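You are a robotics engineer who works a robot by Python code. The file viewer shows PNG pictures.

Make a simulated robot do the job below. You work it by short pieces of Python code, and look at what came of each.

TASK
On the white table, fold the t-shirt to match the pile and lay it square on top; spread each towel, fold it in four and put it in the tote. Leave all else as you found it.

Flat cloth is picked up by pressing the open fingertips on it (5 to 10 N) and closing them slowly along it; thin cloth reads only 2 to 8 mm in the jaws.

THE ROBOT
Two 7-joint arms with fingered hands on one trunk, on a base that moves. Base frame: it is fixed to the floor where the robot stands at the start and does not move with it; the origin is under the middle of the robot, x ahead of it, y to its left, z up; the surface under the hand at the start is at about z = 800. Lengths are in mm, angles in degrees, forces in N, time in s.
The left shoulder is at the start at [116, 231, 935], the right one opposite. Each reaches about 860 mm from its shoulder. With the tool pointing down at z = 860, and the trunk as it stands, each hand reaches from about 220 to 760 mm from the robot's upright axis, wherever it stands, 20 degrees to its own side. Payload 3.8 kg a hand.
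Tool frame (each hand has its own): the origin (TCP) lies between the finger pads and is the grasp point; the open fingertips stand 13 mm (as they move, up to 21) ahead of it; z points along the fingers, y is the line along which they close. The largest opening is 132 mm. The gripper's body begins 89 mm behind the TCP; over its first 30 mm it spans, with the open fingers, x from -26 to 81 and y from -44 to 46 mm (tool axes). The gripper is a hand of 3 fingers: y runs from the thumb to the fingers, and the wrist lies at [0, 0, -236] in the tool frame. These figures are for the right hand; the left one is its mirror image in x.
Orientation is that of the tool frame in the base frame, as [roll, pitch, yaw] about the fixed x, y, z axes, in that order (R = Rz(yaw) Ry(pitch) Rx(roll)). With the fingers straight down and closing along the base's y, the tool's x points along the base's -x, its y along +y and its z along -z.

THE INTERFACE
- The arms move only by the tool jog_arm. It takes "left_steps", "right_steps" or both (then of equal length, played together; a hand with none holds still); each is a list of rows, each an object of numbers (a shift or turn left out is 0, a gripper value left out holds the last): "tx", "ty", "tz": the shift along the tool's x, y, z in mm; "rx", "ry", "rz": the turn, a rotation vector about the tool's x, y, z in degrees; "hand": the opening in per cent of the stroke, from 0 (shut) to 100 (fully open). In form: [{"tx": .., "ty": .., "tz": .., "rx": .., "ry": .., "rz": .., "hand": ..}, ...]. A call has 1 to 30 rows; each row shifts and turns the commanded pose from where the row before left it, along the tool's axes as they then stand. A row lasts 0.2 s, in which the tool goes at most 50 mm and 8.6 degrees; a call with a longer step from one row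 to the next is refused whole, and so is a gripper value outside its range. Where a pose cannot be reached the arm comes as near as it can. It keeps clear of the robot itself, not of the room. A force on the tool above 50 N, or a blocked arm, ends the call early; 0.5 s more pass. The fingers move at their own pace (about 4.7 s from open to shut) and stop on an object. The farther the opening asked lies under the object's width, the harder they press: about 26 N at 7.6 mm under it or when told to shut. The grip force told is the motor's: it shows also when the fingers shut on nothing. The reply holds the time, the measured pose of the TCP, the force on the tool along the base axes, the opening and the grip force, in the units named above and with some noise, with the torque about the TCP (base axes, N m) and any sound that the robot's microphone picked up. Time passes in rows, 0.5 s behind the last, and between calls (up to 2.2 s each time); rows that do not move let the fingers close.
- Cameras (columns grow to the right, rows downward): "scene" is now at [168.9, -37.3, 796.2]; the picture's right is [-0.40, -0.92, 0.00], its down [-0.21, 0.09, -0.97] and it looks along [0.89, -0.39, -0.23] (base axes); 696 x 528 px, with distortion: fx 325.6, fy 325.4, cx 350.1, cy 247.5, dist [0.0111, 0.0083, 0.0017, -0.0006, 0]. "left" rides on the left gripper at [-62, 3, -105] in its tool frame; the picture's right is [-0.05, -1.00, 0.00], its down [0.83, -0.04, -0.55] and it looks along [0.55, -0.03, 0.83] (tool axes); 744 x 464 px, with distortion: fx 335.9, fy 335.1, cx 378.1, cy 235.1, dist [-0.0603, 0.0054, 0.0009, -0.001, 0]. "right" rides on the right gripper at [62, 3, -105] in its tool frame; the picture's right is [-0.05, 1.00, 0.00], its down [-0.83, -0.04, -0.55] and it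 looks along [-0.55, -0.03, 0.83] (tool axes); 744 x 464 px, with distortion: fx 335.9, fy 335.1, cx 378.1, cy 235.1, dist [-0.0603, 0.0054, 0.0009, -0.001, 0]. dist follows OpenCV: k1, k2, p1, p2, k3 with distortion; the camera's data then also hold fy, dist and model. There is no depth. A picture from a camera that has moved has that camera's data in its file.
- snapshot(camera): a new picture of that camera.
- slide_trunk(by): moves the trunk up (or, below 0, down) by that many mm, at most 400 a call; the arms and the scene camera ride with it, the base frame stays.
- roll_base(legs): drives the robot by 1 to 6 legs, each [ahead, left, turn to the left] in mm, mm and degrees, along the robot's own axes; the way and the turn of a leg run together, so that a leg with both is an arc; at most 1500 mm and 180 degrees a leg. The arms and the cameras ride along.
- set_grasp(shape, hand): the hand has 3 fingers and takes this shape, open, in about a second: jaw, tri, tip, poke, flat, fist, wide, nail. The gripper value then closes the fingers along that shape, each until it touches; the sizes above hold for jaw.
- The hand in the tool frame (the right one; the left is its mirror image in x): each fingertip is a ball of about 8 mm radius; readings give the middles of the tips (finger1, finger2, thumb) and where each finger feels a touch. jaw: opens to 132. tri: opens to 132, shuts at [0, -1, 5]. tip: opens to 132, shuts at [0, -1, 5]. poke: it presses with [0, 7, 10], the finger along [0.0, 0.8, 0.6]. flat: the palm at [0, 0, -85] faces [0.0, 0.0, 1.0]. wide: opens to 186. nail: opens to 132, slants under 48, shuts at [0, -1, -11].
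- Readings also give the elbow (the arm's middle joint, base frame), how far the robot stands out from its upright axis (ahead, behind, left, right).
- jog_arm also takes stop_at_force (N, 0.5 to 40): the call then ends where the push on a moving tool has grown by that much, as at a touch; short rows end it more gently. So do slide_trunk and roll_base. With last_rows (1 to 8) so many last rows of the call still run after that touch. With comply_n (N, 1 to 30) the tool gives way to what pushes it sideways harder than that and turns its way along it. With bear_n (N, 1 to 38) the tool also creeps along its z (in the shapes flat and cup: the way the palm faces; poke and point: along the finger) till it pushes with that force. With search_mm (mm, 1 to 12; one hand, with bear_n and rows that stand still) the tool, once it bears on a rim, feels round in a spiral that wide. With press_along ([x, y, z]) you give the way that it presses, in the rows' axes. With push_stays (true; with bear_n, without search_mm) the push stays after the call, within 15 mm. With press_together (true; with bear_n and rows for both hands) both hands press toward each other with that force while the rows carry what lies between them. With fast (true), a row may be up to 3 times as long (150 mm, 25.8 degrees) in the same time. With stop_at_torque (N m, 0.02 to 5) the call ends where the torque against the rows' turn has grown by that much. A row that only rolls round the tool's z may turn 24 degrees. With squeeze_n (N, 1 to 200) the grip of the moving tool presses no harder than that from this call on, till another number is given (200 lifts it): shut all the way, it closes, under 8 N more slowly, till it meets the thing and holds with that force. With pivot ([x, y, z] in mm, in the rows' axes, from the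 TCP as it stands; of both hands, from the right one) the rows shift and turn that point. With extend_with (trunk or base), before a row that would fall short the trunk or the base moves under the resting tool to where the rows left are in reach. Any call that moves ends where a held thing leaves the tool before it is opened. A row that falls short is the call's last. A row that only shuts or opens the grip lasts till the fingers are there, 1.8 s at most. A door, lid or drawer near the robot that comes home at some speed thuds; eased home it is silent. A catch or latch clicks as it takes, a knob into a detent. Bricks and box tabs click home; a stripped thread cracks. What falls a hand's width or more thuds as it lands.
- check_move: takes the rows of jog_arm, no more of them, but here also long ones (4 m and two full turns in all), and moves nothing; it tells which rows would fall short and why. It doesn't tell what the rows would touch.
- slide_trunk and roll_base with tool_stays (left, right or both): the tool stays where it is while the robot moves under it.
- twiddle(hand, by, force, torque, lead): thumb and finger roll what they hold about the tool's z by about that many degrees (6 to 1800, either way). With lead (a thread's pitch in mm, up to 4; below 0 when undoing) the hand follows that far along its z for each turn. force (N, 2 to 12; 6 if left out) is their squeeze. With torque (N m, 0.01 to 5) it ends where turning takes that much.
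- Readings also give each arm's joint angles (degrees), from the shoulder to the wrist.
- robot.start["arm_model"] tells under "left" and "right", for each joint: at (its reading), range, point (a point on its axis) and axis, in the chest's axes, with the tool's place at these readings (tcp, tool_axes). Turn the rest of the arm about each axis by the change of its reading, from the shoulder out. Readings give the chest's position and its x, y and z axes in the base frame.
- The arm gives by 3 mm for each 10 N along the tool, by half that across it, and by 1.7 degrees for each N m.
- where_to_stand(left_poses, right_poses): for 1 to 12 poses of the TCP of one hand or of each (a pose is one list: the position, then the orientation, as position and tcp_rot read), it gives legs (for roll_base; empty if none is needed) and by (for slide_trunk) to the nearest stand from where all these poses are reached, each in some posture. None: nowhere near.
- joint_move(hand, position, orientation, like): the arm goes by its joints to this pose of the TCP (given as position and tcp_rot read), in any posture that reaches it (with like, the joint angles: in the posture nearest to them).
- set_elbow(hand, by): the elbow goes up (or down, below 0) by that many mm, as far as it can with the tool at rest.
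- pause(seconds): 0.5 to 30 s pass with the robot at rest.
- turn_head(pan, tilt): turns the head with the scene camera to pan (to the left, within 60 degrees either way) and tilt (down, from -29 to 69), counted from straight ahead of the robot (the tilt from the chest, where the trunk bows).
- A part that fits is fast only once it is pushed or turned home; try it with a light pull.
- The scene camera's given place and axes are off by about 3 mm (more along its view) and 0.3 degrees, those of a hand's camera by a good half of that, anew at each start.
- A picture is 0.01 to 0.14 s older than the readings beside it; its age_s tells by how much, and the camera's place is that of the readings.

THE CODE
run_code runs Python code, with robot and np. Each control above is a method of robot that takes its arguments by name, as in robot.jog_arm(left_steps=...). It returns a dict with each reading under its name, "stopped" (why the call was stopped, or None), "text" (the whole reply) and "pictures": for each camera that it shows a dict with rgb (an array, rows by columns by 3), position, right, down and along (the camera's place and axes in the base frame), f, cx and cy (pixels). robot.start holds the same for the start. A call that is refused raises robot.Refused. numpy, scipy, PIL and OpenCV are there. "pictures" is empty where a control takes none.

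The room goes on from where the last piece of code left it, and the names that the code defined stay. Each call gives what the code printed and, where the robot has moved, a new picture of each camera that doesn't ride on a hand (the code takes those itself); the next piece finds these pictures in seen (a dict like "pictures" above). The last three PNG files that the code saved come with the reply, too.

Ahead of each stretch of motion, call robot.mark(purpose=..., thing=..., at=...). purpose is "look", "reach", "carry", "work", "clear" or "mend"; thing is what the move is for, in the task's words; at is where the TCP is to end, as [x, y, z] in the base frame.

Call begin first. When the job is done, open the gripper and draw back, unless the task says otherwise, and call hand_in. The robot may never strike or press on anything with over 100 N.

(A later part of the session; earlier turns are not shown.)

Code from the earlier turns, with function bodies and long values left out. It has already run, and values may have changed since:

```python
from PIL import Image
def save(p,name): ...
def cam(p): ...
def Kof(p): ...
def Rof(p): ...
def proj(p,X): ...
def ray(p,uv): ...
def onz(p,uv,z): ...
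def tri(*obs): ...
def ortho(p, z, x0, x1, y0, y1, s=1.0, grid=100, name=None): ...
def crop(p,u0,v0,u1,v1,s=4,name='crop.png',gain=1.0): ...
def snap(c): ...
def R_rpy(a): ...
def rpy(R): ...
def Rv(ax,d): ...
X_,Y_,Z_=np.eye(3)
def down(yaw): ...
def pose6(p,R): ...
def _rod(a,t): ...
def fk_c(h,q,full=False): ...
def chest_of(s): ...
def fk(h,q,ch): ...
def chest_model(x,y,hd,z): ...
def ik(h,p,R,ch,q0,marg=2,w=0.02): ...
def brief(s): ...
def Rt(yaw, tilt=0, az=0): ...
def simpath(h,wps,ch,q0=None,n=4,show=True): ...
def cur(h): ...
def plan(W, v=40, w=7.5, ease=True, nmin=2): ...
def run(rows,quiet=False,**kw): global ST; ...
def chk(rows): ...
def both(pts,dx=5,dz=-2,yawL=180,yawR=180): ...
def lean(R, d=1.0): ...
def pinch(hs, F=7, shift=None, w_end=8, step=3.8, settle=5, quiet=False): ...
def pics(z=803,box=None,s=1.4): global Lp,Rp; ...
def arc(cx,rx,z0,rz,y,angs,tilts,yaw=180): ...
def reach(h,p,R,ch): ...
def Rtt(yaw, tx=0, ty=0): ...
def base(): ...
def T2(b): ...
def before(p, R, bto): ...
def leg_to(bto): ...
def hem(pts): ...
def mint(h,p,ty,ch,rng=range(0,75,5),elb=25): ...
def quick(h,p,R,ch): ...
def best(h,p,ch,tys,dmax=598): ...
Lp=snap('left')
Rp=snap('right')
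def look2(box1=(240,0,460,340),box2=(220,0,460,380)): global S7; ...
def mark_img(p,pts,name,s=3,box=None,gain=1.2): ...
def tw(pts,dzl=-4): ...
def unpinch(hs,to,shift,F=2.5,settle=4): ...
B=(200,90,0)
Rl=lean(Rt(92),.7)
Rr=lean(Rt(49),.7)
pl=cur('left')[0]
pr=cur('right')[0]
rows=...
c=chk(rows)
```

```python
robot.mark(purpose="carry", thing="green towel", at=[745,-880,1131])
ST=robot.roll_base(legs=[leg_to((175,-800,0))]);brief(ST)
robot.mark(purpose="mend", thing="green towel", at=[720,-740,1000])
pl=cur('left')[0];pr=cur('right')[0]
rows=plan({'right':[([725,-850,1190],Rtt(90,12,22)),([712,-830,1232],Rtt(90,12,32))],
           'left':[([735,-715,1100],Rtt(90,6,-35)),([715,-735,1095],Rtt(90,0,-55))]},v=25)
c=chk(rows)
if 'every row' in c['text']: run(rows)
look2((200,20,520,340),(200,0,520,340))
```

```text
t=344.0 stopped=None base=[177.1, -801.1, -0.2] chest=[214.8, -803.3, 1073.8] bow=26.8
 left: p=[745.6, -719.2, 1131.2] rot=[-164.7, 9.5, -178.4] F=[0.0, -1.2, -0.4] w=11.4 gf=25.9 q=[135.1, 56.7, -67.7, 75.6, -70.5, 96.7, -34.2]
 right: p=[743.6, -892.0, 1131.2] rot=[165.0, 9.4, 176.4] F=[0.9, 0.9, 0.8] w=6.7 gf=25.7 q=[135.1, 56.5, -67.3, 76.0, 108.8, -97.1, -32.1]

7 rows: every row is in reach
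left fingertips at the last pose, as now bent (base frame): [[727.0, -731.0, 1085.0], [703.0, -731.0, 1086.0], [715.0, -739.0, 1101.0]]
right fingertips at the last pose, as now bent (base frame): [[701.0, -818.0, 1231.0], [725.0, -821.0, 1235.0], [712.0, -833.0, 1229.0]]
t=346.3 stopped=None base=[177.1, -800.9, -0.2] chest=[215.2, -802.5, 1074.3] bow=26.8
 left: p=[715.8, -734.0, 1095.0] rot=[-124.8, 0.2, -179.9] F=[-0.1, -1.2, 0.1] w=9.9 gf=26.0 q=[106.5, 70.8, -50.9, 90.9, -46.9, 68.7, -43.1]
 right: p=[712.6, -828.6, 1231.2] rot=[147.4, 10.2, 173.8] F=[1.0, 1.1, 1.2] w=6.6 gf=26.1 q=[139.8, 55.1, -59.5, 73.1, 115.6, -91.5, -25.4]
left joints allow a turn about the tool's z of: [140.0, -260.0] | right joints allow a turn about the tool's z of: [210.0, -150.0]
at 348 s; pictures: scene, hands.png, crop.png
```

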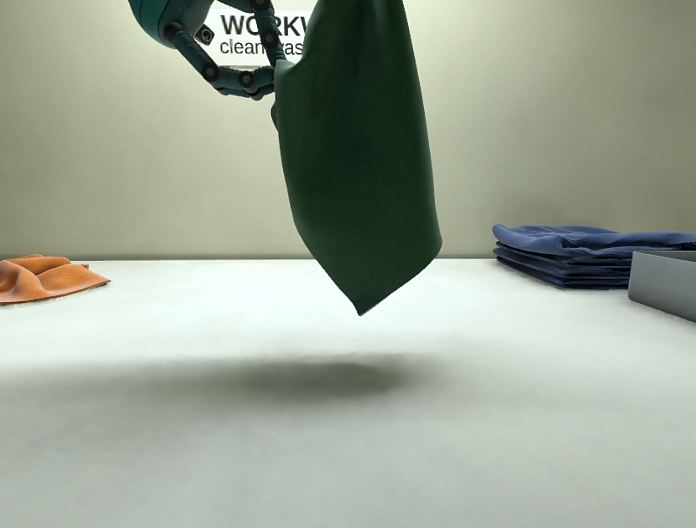

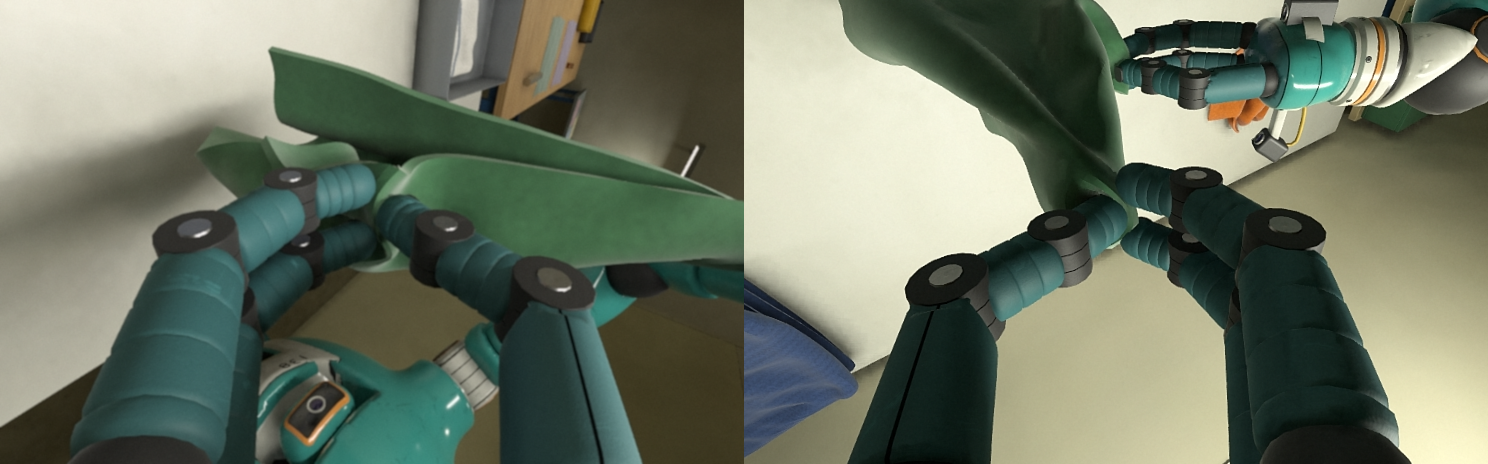

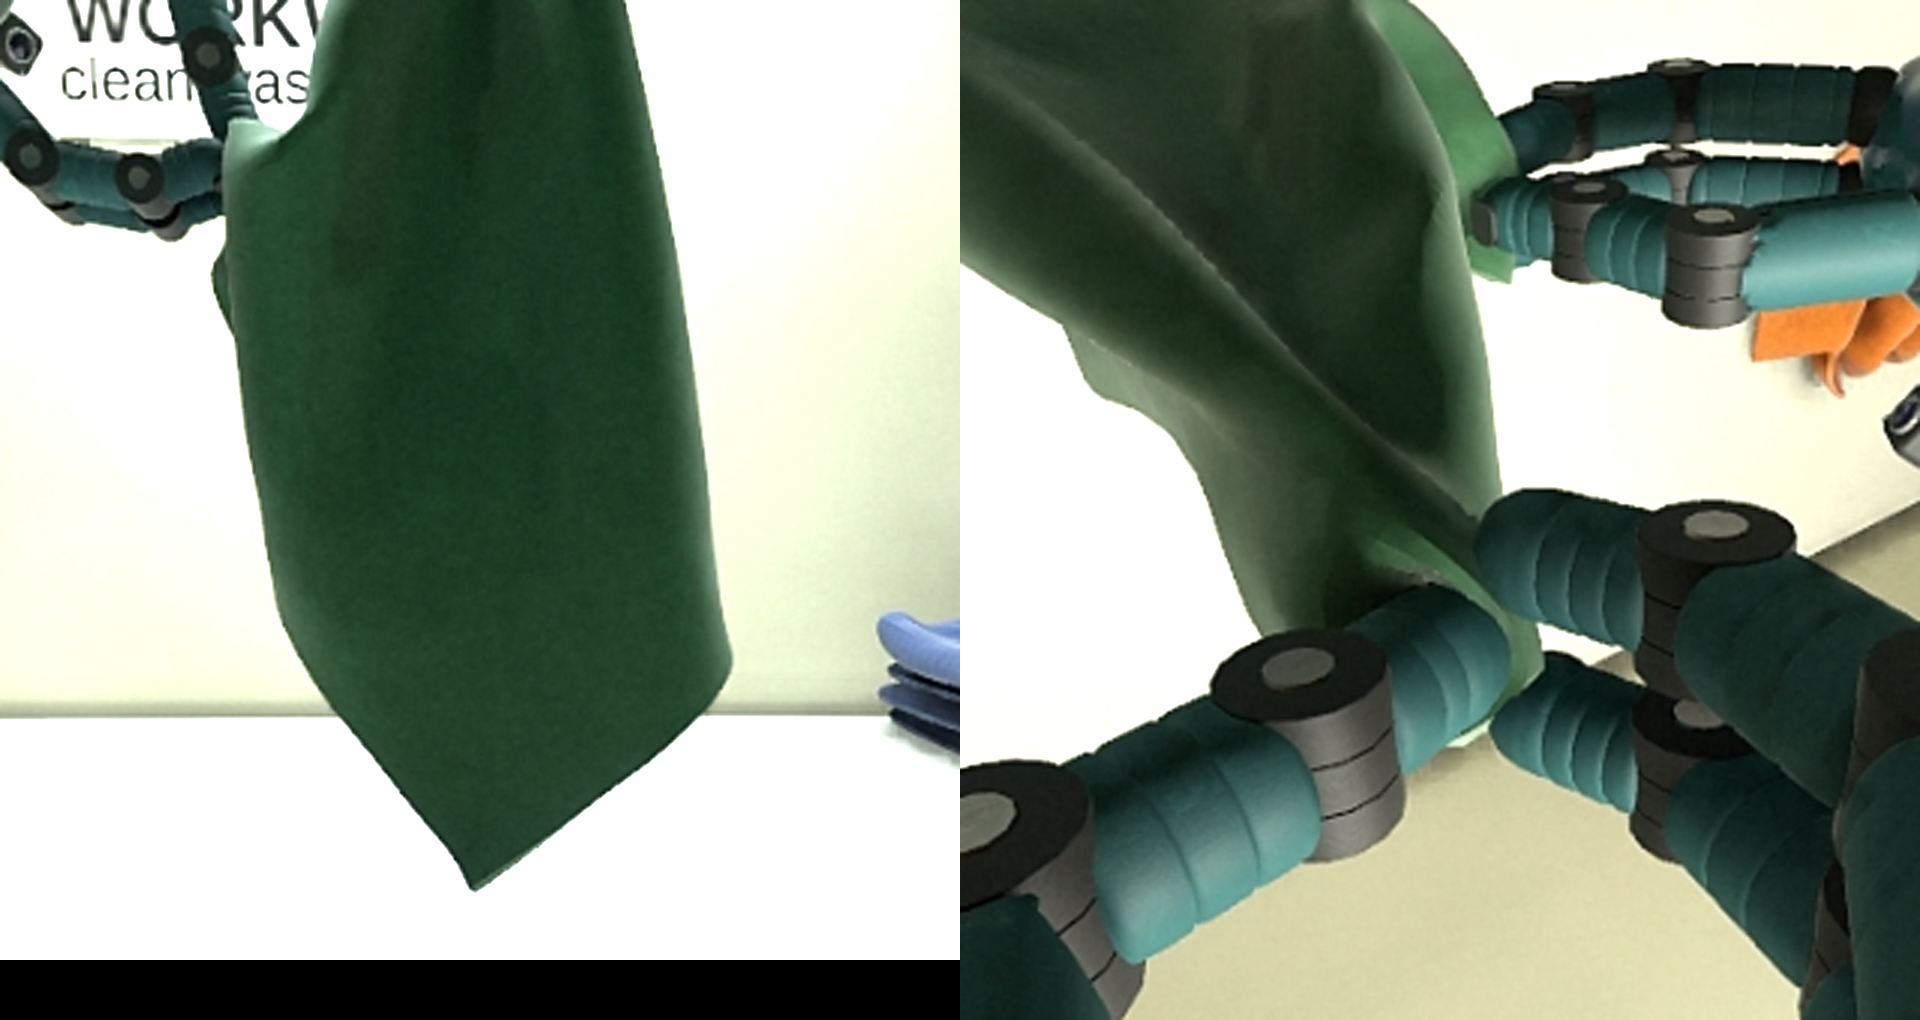

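```python
print(brief(ST))
import inspect
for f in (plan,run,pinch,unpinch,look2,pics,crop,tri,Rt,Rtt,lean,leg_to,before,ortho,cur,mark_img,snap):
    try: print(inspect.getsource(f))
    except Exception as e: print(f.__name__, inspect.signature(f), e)
S7=snap('scene'); Lp=snap('left'); Rp=snap('right')
save(S7,'s.png'); save(Lp,'l.png'); save(Rp,'r.png')
```

```text
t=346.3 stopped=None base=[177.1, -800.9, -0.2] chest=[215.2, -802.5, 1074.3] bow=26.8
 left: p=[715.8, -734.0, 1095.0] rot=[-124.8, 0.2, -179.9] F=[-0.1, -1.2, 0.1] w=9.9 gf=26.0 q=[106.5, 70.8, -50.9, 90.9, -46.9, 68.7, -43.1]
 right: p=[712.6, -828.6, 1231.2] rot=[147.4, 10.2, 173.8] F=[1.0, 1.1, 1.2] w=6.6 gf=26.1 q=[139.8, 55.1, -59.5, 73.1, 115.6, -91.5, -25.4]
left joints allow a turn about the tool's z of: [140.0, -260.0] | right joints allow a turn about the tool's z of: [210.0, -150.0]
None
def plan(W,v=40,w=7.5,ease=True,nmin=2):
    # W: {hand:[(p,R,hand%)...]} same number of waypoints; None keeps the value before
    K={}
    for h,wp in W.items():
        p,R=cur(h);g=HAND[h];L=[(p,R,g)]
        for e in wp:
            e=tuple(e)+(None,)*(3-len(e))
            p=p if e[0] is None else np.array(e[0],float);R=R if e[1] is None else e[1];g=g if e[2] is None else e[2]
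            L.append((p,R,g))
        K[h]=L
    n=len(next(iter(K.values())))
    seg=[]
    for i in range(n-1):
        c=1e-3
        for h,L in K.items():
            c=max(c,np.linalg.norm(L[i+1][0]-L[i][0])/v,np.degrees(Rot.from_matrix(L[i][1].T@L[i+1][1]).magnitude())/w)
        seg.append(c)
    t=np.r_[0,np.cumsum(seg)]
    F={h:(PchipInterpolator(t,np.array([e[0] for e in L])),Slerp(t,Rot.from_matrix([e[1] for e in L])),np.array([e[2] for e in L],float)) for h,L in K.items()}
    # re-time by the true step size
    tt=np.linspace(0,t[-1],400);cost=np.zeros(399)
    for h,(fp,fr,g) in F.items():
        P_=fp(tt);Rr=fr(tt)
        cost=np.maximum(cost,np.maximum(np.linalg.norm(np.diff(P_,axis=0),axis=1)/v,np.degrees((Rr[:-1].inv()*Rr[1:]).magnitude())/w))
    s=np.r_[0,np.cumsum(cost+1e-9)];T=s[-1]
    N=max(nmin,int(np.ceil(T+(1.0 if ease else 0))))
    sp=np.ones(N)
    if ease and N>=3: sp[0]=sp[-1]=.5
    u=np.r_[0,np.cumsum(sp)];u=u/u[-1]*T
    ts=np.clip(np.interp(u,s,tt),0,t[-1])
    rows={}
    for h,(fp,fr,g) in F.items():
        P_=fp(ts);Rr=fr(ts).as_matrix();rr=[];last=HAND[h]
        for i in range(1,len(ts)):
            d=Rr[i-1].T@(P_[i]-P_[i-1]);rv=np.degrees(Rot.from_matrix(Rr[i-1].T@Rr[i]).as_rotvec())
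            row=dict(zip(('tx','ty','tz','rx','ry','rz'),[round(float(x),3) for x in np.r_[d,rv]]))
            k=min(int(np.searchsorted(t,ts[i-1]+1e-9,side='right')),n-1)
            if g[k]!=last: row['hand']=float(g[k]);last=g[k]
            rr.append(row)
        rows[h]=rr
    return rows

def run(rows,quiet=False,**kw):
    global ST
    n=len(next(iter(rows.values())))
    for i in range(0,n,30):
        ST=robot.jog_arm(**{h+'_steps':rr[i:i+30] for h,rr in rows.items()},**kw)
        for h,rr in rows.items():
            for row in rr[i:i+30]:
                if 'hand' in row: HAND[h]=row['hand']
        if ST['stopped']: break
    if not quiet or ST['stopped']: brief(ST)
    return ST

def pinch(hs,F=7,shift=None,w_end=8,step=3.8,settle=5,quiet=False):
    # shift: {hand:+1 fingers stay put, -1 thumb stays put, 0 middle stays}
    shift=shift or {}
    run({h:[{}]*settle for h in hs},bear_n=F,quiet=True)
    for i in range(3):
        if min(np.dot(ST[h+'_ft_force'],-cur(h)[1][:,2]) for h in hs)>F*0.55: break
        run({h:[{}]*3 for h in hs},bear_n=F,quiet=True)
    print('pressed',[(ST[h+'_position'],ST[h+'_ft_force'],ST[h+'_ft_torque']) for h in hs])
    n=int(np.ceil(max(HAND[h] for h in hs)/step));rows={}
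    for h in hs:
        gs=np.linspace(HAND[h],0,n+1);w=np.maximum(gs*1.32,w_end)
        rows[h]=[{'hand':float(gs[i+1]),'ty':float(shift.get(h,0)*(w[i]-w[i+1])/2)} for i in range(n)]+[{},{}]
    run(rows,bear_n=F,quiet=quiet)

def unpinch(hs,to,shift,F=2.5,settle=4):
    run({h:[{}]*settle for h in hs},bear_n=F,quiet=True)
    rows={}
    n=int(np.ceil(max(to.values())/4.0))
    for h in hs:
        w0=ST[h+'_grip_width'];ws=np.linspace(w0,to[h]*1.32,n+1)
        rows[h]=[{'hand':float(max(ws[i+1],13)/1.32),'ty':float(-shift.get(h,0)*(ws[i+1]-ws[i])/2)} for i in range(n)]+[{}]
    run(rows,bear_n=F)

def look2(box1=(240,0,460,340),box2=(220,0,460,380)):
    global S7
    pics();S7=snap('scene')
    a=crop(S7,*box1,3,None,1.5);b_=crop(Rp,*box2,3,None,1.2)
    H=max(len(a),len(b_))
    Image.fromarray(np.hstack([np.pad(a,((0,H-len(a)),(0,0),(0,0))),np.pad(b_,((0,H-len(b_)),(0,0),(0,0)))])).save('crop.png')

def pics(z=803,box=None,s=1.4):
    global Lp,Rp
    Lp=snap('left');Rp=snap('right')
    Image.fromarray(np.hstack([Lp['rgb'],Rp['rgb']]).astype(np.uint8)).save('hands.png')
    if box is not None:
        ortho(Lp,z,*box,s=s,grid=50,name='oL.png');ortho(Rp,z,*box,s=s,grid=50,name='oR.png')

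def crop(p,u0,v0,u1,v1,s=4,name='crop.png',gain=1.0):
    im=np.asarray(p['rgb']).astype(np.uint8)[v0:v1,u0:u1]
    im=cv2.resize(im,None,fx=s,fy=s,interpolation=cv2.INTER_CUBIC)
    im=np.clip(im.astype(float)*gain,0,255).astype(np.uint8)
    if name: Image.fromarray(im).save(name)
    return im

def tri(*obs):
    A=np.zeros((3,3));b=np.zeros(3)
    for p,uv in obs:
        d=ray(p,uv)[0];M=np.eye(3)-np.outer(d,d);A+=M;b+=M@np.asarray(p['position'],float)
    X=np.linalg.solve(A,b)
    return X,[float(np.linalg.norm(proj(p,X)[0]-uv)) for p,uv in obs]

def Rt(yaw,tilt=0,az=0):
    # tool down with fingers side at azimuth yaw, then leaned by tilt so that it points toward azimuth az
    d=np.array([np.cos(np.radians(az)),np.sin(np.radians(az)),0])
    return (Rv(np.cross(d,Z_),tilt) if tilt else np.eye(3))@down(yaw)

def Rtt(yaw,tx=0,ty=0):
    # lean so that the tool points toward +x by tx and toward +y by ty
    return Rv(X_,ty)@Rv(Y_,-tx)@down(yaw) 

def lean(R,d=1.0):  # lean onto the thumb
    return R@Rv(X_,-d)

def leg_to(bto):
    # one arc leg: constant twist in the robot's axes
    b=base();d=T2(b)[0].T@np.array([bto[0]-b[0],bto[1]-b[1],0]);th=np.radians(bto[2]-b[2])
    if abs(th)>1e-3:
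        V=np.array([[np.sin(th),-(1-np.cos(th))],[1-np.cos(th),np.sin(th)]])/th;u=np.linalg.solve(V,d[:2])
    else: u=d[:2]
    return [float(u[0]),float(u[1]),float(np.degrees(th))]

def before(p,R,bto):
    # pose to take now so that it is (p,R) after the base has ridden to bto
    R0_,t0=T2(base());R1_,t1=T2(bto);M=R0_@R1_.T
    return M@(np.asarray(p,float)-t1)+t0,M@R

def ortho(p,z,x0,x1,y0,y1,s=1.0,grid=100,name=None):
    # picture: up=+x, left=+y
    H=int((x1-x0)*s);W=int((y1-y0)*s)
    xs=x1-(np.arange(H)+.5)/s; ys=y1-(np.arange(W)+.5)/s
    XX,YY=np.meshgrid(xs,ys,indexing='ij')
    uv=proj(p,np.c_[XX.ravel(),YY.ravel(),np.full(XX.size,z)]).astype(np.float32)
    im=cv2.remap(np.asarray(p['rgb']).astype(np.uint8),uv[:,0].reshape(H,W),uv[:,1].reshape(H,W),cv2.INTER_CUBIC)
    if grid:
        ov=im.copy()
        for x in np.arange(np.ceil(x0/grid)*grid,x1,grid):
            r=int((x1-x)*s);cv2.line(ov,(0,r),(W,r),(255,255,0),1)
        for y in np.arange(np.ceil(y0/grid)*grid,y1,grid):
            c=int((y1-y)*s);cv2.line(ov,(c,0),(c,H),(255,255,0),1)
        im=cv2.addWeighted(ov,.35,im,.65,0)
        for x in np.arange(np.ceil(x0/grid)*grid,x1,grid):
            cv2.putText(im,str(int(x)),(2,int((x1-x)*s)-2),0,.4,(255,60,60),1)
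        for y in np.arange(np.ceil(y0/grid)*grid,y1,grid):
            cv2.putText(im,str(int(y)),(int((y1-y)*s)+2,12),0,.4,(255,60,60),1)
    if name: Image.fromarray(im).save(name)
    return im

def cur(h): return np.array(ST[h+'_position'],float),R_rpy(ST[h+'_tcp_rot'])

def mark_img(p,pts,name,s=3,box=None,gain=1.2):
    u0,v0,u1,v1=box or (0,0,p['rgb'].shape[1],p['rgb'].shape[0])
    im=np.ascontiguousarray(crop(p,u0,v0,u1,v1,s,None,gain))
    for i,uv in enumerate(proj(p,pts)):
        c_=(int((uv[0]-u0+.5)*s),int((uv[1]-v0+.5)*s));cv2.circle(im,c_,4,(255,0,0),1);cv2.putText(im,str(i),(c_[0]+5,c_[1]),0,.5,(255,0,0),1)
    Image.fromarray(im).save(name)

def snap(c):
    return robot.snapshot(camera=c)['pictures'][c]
at 351 s; pictures: s.png, l.png, r.png
```

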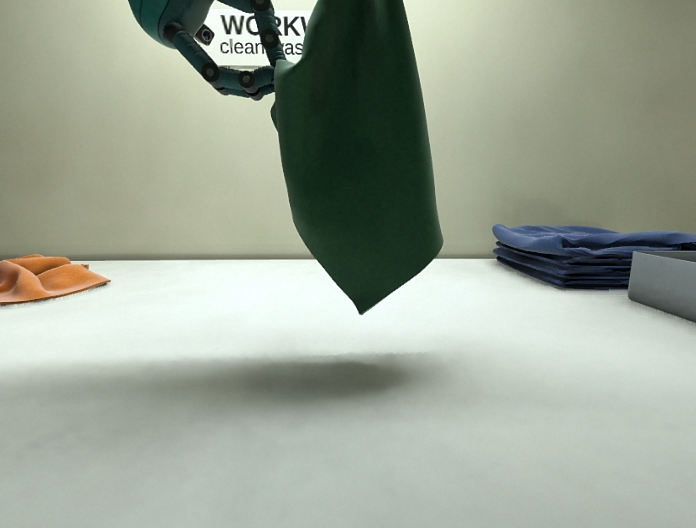

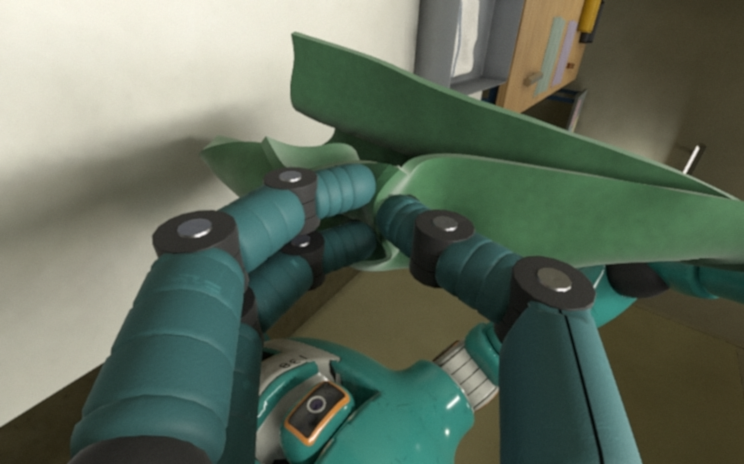

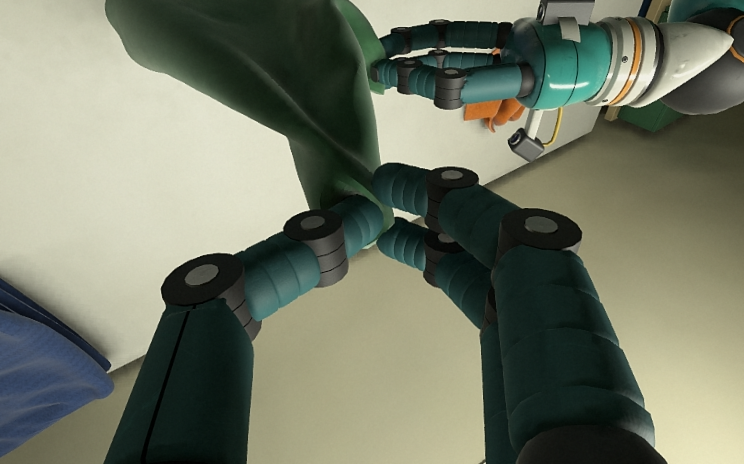

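```python
RLs=Rv(X_,-80)@Rt(180)
pl,Rl=cur('left')
robot.mark(purpose='mend',thing='green towel',at=[715,-670,975])
rows=plan({'left':[(pl+[0,35,8],Rl,24),((715,-665,1050),Rv(X_,-70)@Rt(135),None),((715,-670,975),RLs,None)]},v=35,w=8)
rows['left']=[{'hand':24},{},{},{}]+rows['left']
print(chk(rows))
run(rows)
look2((220,0,500,360),(220,0,460,380))
```

```text
18 rows: every row is in reach
left fingertips at the last pose, as now bent (base frame): [[705.0, -670.0, 963.0], [706.0, -675.0, 987.0], [722.0, -672.0, 975.0]]
{'stopped': None, 'text': 'every row is in reach\nleft fingertips at the last pose, as now bent (base frame): [[705.0, -670.0, 963.0], [706.0, -675.0, 987.0], [722.0, -672.0, 975.0]]', 'every row is in reach': '', 'left fingertips at the last pose, as now bent (base frame)': [[705.0, -670.0, 963.0], [706.0, -675.0, 987.0], [722.0, -672.0, 975.0]], 'pictures': {}}
t=356.6 stopped=None base=[177.1, -800.9, -0.2] chest=[215.0, -802.3, 1073.0] bow=26.9
 left: p=[714.4, -669.4, 975.5] rot=[178.5, -80.0, -88.7] F=[-0.6, -1.3, 0.4] w=31.0 gf=0.1 q=[83.0, 79.1, -60.0, 91.3, -8.8, 57.0, -2.4]
 right: p=[712.3, -828.7, 1231.3] rot=[147.5, 10.2, 173.8] F=[0.9, 1.2, 1.1] w=6.6 gf=26.3 q=[140.0, 55.1, -59.5, 72.9, 115.6, -91.7, -25.5]
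left joints allow a turn about the tool's z of: [210.0, -210.0]
at 359 s; pictures: scene, hands.png, crop.png
```

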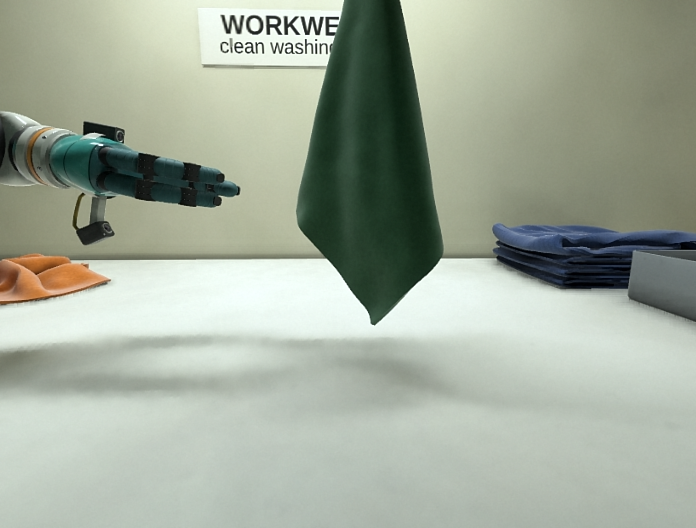

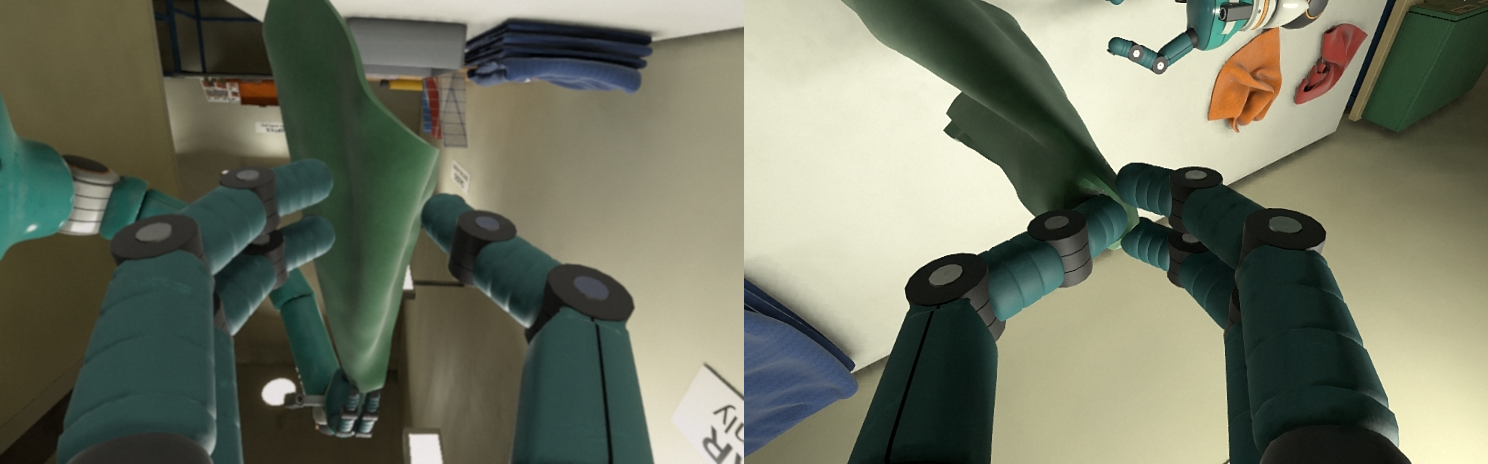

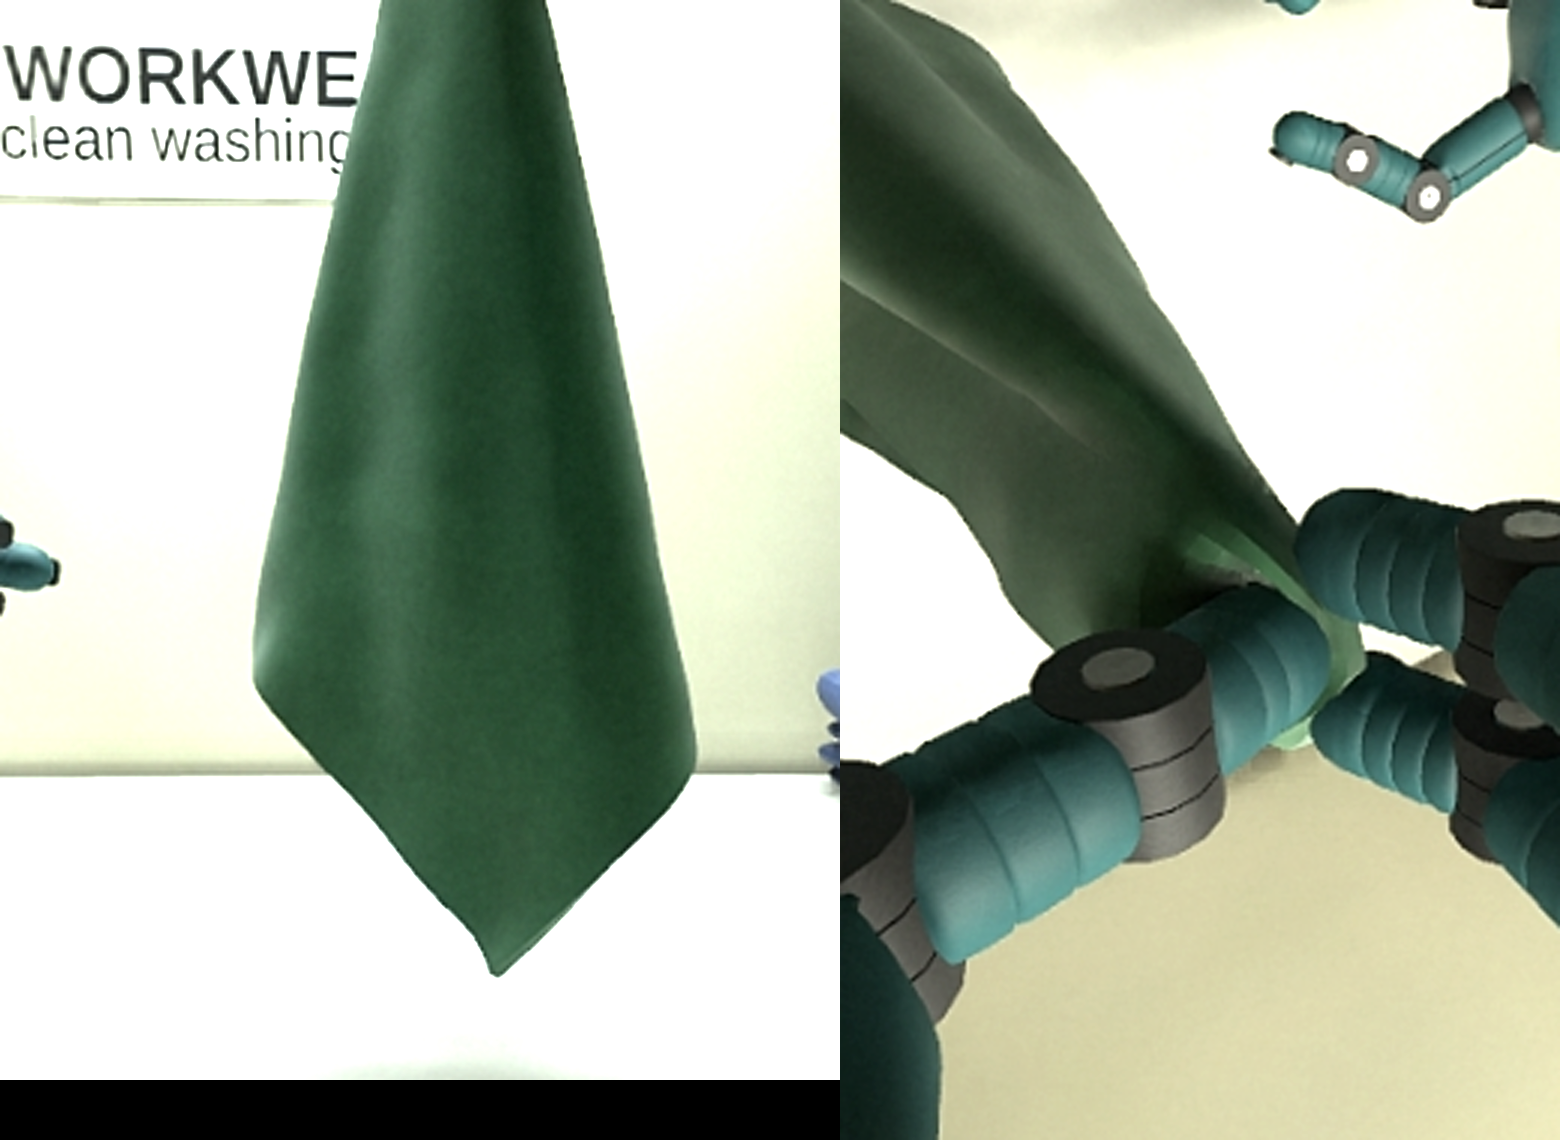

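```python
d=ray(Lp,(438,151))[0];o=np.array(Lp['position'])
for s in range(150,330,20):
    P=o+d*s;print(s,P.round(),round(np.linalg.norm(P-cur('right')[0])),proj(S7,P).round(),proj(Rp,P).round())
a=crop(Lp,240,0,480,420,3,None,1.3);b=crop(Rp,80,0,420,260,3,None,1.3)
Image.fromarray(np.hstack([a,np.pad(b,((0,len(a)-len(b)),(0,0),(0,0)))])).save('crop.png')
```

```text
150 [ 739. -700.  955.] 306 [[259. 207.]] [[341.  48.]]
170 [ 743. -720.  958.] 296 [[276. 205.]] [[327.  56.]]
190 [ 747. -739.  961.] 287 [[293. 202.]] [[312.  65.]]
210 [ 751. -759.  964.] 279 [[310. 199.]] [[296.  74.]]
230 [ 754. -778.  967.] 272 [[327. 197.]] [[280.  83.]]
250 [ 758. -797.  970.] 267 [[343. 194.]] [[264.  93.]]
270 [ 762. -817.  973.] 263 [[359. 192.]] [[247. 103.]]
290 [ 766. -836.  977.] 260 [[375. 189.]] [[229. 114.]]
310 [ 769. -856.  980.] 260 [[390. 187.]] [[211. 125.]]
at 359 s; pictures: crop.png
```

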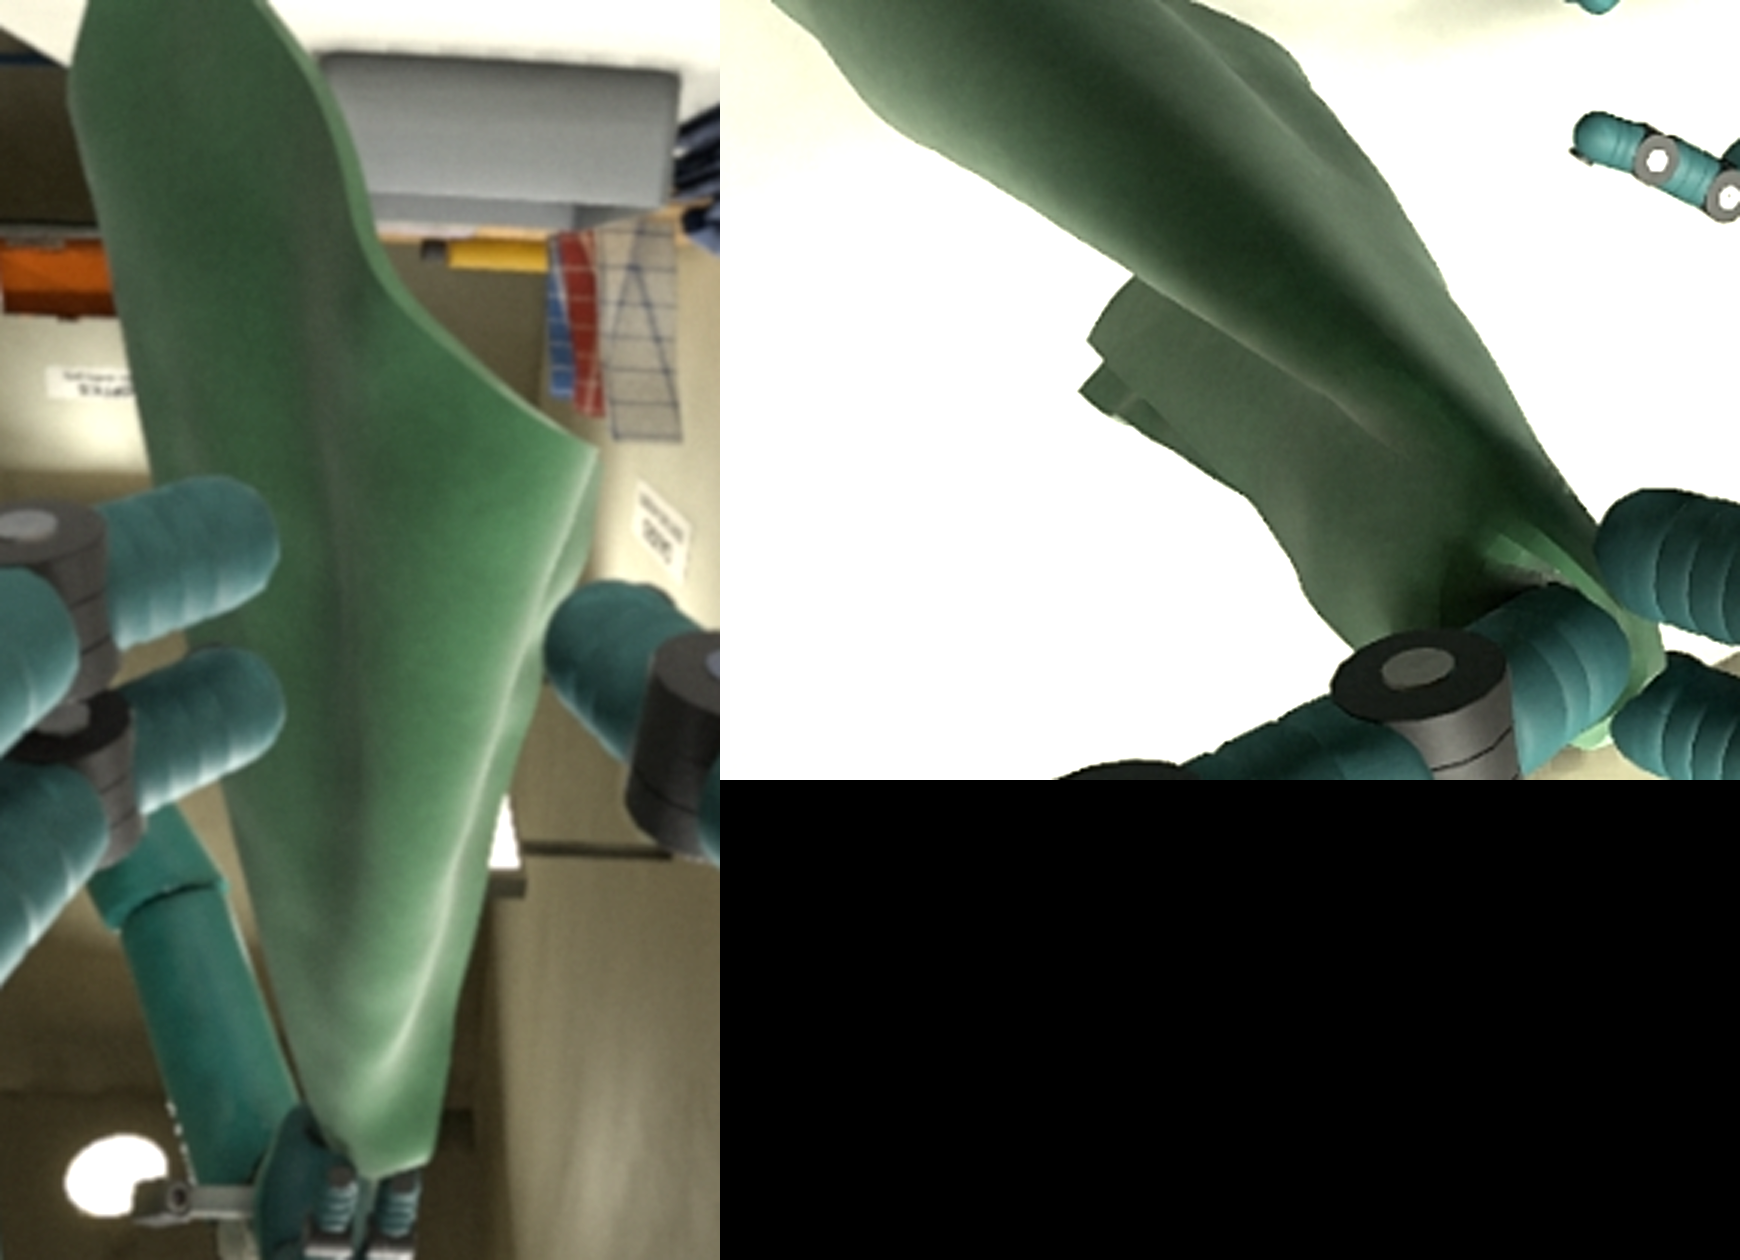

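```python
pr,Rr=cur('right')
robot.mark(purpose='mend',thing='green towel',at=[740,-830,1231])
rows=plan({'right':[((725,-829,1231),Rtt(20,18,22),None),((740,-830,1231),Rtt(-55,18,15),None)]},v=35,w=8)
r_=chk(rows)
if 'every row' in r_['text']:
    run(rows)
    ST=robot.pause(seconds=1)
    look2((220,0,500,360),(220,0,460,380))
```

```text
19 rows: every row is in reach
right fingertips at the last pose, as now bent (base frame): [[755.0, -830.0, 1232.0], [737.0, -843.0, 1223.0], [737.0, -826.0, 1232.0]]
t=363.6 stopped=None base=[177.1, -800.9, -0.2] chest=[215.0, -802.3, 1073.9] bow=26.8
 left: p=[714.2, -669.5, 975.8] rot=[178.7, -80.0, -88.8] F=[-0.7, -1.2, 0.3] w=31.0 gf=0.0 q=[82.9, 79.1, -60.0, 91.2, -8.8, 57.0, -2.5]
 right: p=[740.0, -830.0, 1231.7] rot=[-177.7, -23.3, 32.1] F=[1.0, 1.1, 0.8] w=6.1 gf=26.4 q=[154.7, 47.4, -82.2, 62.2, 115.7, -93.8, 110.9]
right joints allow a turn about the tool's z of: [60.0, -280.0]
at 367 s; pictures: scene, hands.png, crop.png
```

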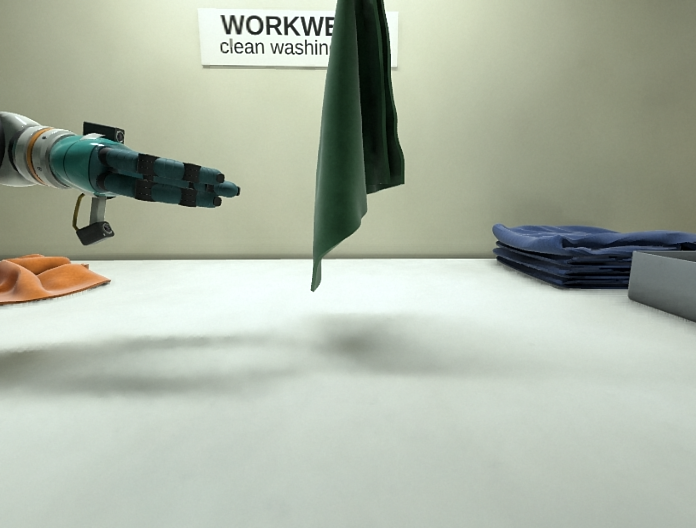

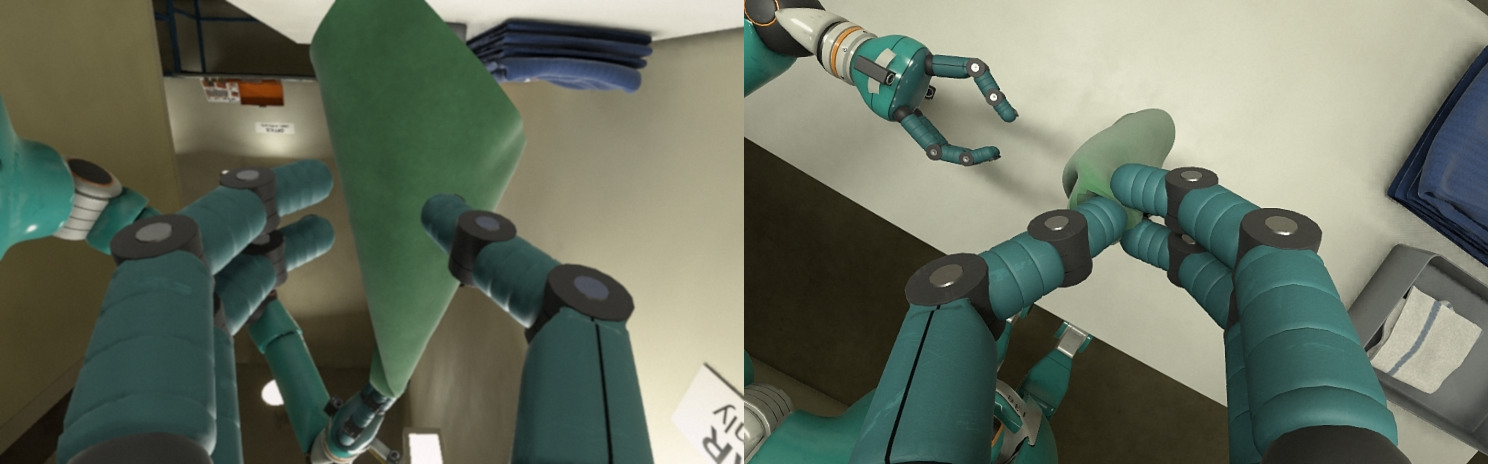

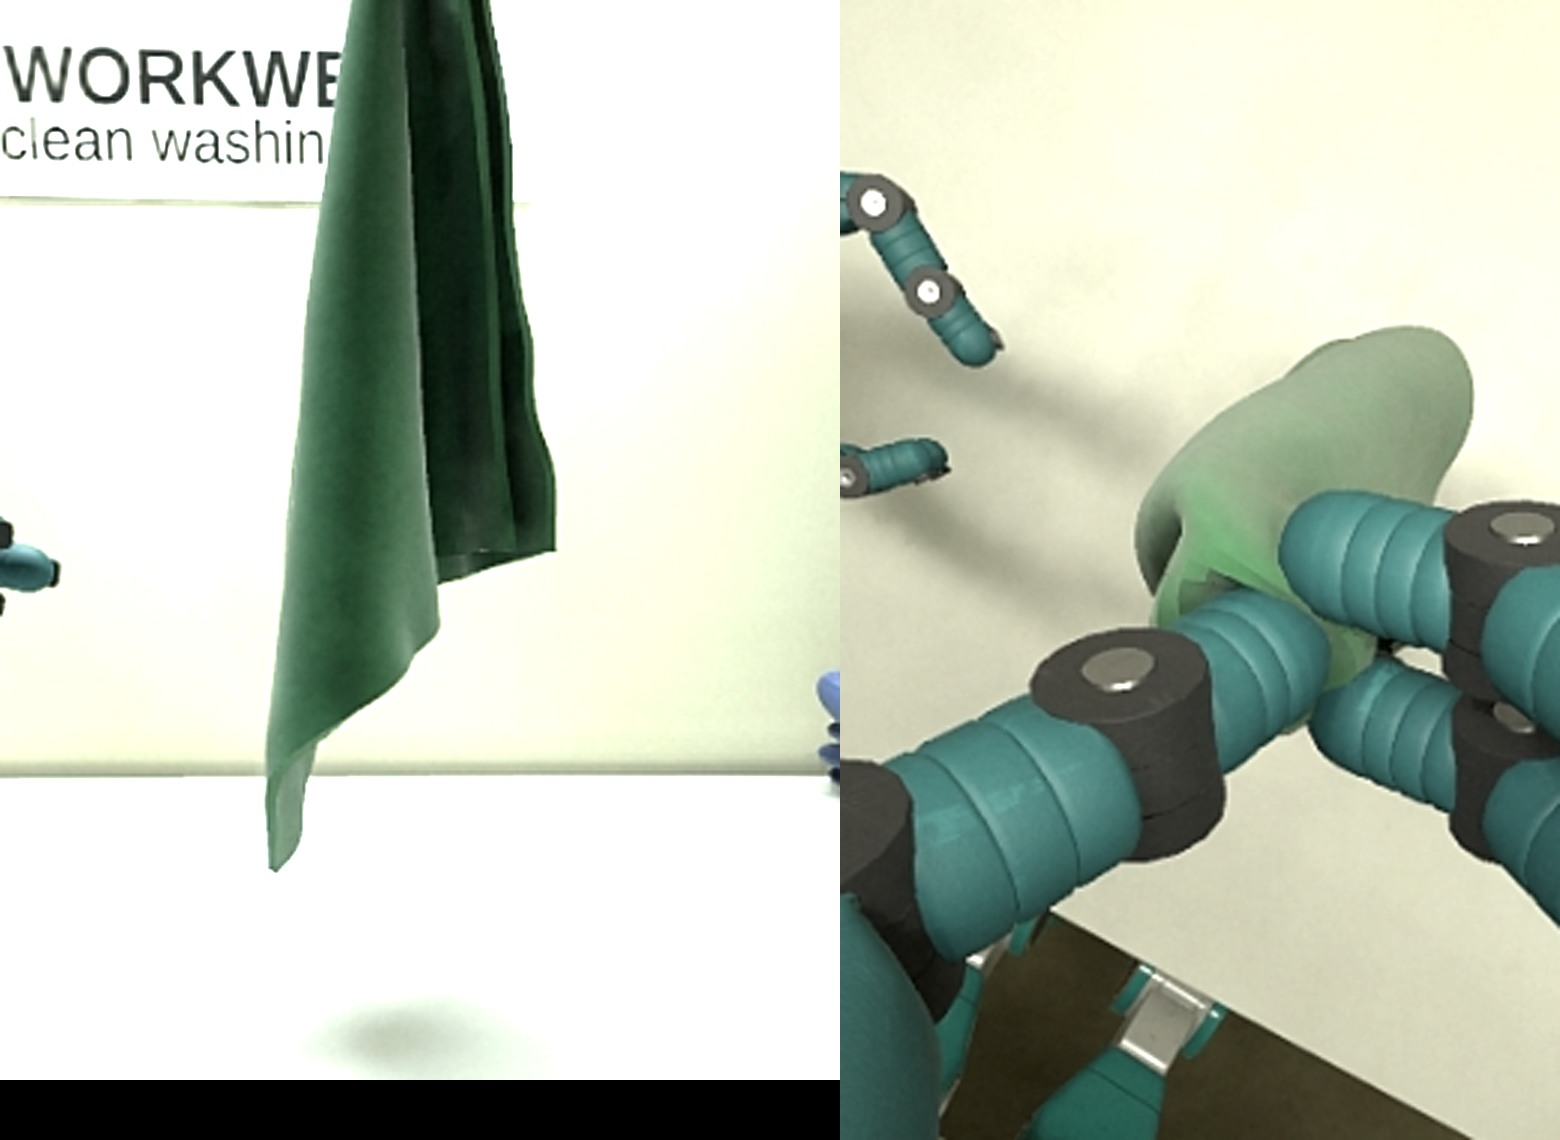

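```python
pr,Rr=cur('right')
RLg=Rv(Z_,70)@Rv(X_,-78)@Rt(180)
robot.mark(purpose='mend',thing='green towel',at=[660,-712,1000])
rows=plan({'right':[((770,-800,1231),Rv(Z_,-18)@Rr,None),((795,-750,1231),Rv(Z_,-35)@Rr,None)],
           'left':[((670,-670,990),Rv(Z_,35)@RLs,18),((660,-712,1000),RLg,None)]},v=30,w=8)
r_=chk(rows)
if 'every row' in r_['text']:
    run(rows)
    ST=robot.pause(seconds=1)
    pics();S7=snap('scene')
    a=crop(S7,200,0,420,330,3,None,1.5);b=crop(Lp,240,0,520,330,3,None,1.3)
    Image.fromarray(np.hstack([a,b])).save('crop.png')
```

```text
10 rows: left hand would fall short: row 7, 8, 9, 10 (row 7: joint 4 at its end (1 is at the shoulder); short by 3.0 mm and 3.0 degrees; the last pose is in reach with the trunk moved by 100.0 mm; with extend_with the robot looks for a place from which the rows are in reach)
right hand would fall short: row 9, 10 (row 9: the arm is stretched; short by 6.0 mm and 2.0 degrees; the last pose is in reach with the trunk moved by 50.0 mm; with extend_with the robot looks for a place from which the rows are in reach)
left fingertips at the last pose, as now bent (base frame): [[654.0, -735.0, 986.0], [659.0, -737.0, 1010.0], [672.0, -690.0, 998.0]]
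right fingertips at the last pose, as now bent (base frame): [[807.0, -758.0, 1233.0], [786.0, -759.0, 1222.0], [795.0, -745.0, 1231.0]]
at 367 s; pictures: scene
```

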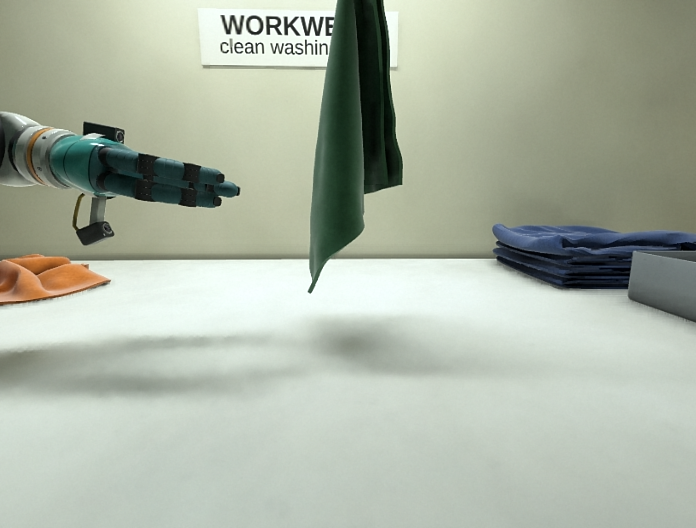

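```python
pr,Rr=cur('right')
for (P,rot,az) in [((785,-820,1225),-45,-30),((780,-830,1225),-48,-33),((790,-830,1220),-40,-25)]:
    RLg=Rv(Z_,90+az)@Rv(X_,-78)@Rt(180)
    c=np.array(P)+Rv(Z_,rot)@np.array([-40,-28,0])+[0,0,-246]
    pg=c-RLg[:,2]*85
    rows=plan({'right':[(P,Rv(Z_,rot)@Rr,None)],'left':[(pg,RLg,18)]},v=30,w=8)
    print(P,rot,az,c.round(),pg.round());r_=chk(rows)
```

```text
(785, -820, 1225) -45 -30 [ 737. -812.  979.] [ 665. -770.  997.]
9 rows: left hand would fall short: row 8, 9 (row 8: joint 4 at its end (1 is at the shoulder); short by 12.0 mm and 7.0 degrees; another posture of the arm reaches the last pose; with extend_with the robot looks for a place from which the rows are in reach)
left fingertips at the last pose, as now bent (base frame): [[655.0, -792.0, 983.0], [659.0, -794.0, 1006.0], [681.0, -750.0, 995.0]]
right fingertips at the last pose, as now bent (base frame): [[795.0, -830.0, 1226.0], [774.0, -827.0, 1216.0], [786.0, -816.0, 1225.0]]
(780, -830, 1225) -48 -33 [ 732. -819.  979.] [ 663. -774.  997.]
9 rows: left hand would fall short: row 8, 9 (row 8: joint 4 at its end (1 is at the shoulder); short by 13.0 mm and 6.0 degrees; another posture of the arm reaches the last pose; with extend_with the robot looks for a place from which the rows are in reach)
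left fingertips at the last pose, as now bent (base frame): [[651.0, -795.0, 983.0], [655.0, -798.0, 1006.0], [679.0, -755.0, 995.0]]
right fingertips at the last pose, as now bent (base frame): [[790.0, -840.0, 1226.0], [769.0, -836.0, 1216.0], [781.0, -826.0, 1225.0]]
(790, -830, 1220) -40 -25 [ 741. -826.  974.] [ 666. -791.  992.]
10 rows: left hand would fall short: row 8, 9, 10 (row 8: joint 4 at its end (1 is at the shoulder); short by 6.0 mm and 3.0 degrees; the last pose is in reach with the trunk moved by 50.0 mm; with extend_with the robot looks for a place from which the rows are in reach)
left fingertips at the last pose, as now bent (base frame): [[658.0, -813.0, 978.0], [662.0, -816.0, 1001.0], [680.0, -770.0, 990.0]]
right fingertips at the last pose, as now bent (base frame): [[801.0, -839.0, 1221.0], [780.0, -838.0, 1211.0], [791.0, -825.0, 1220.0]]
at 367 s; pictures: scene
```

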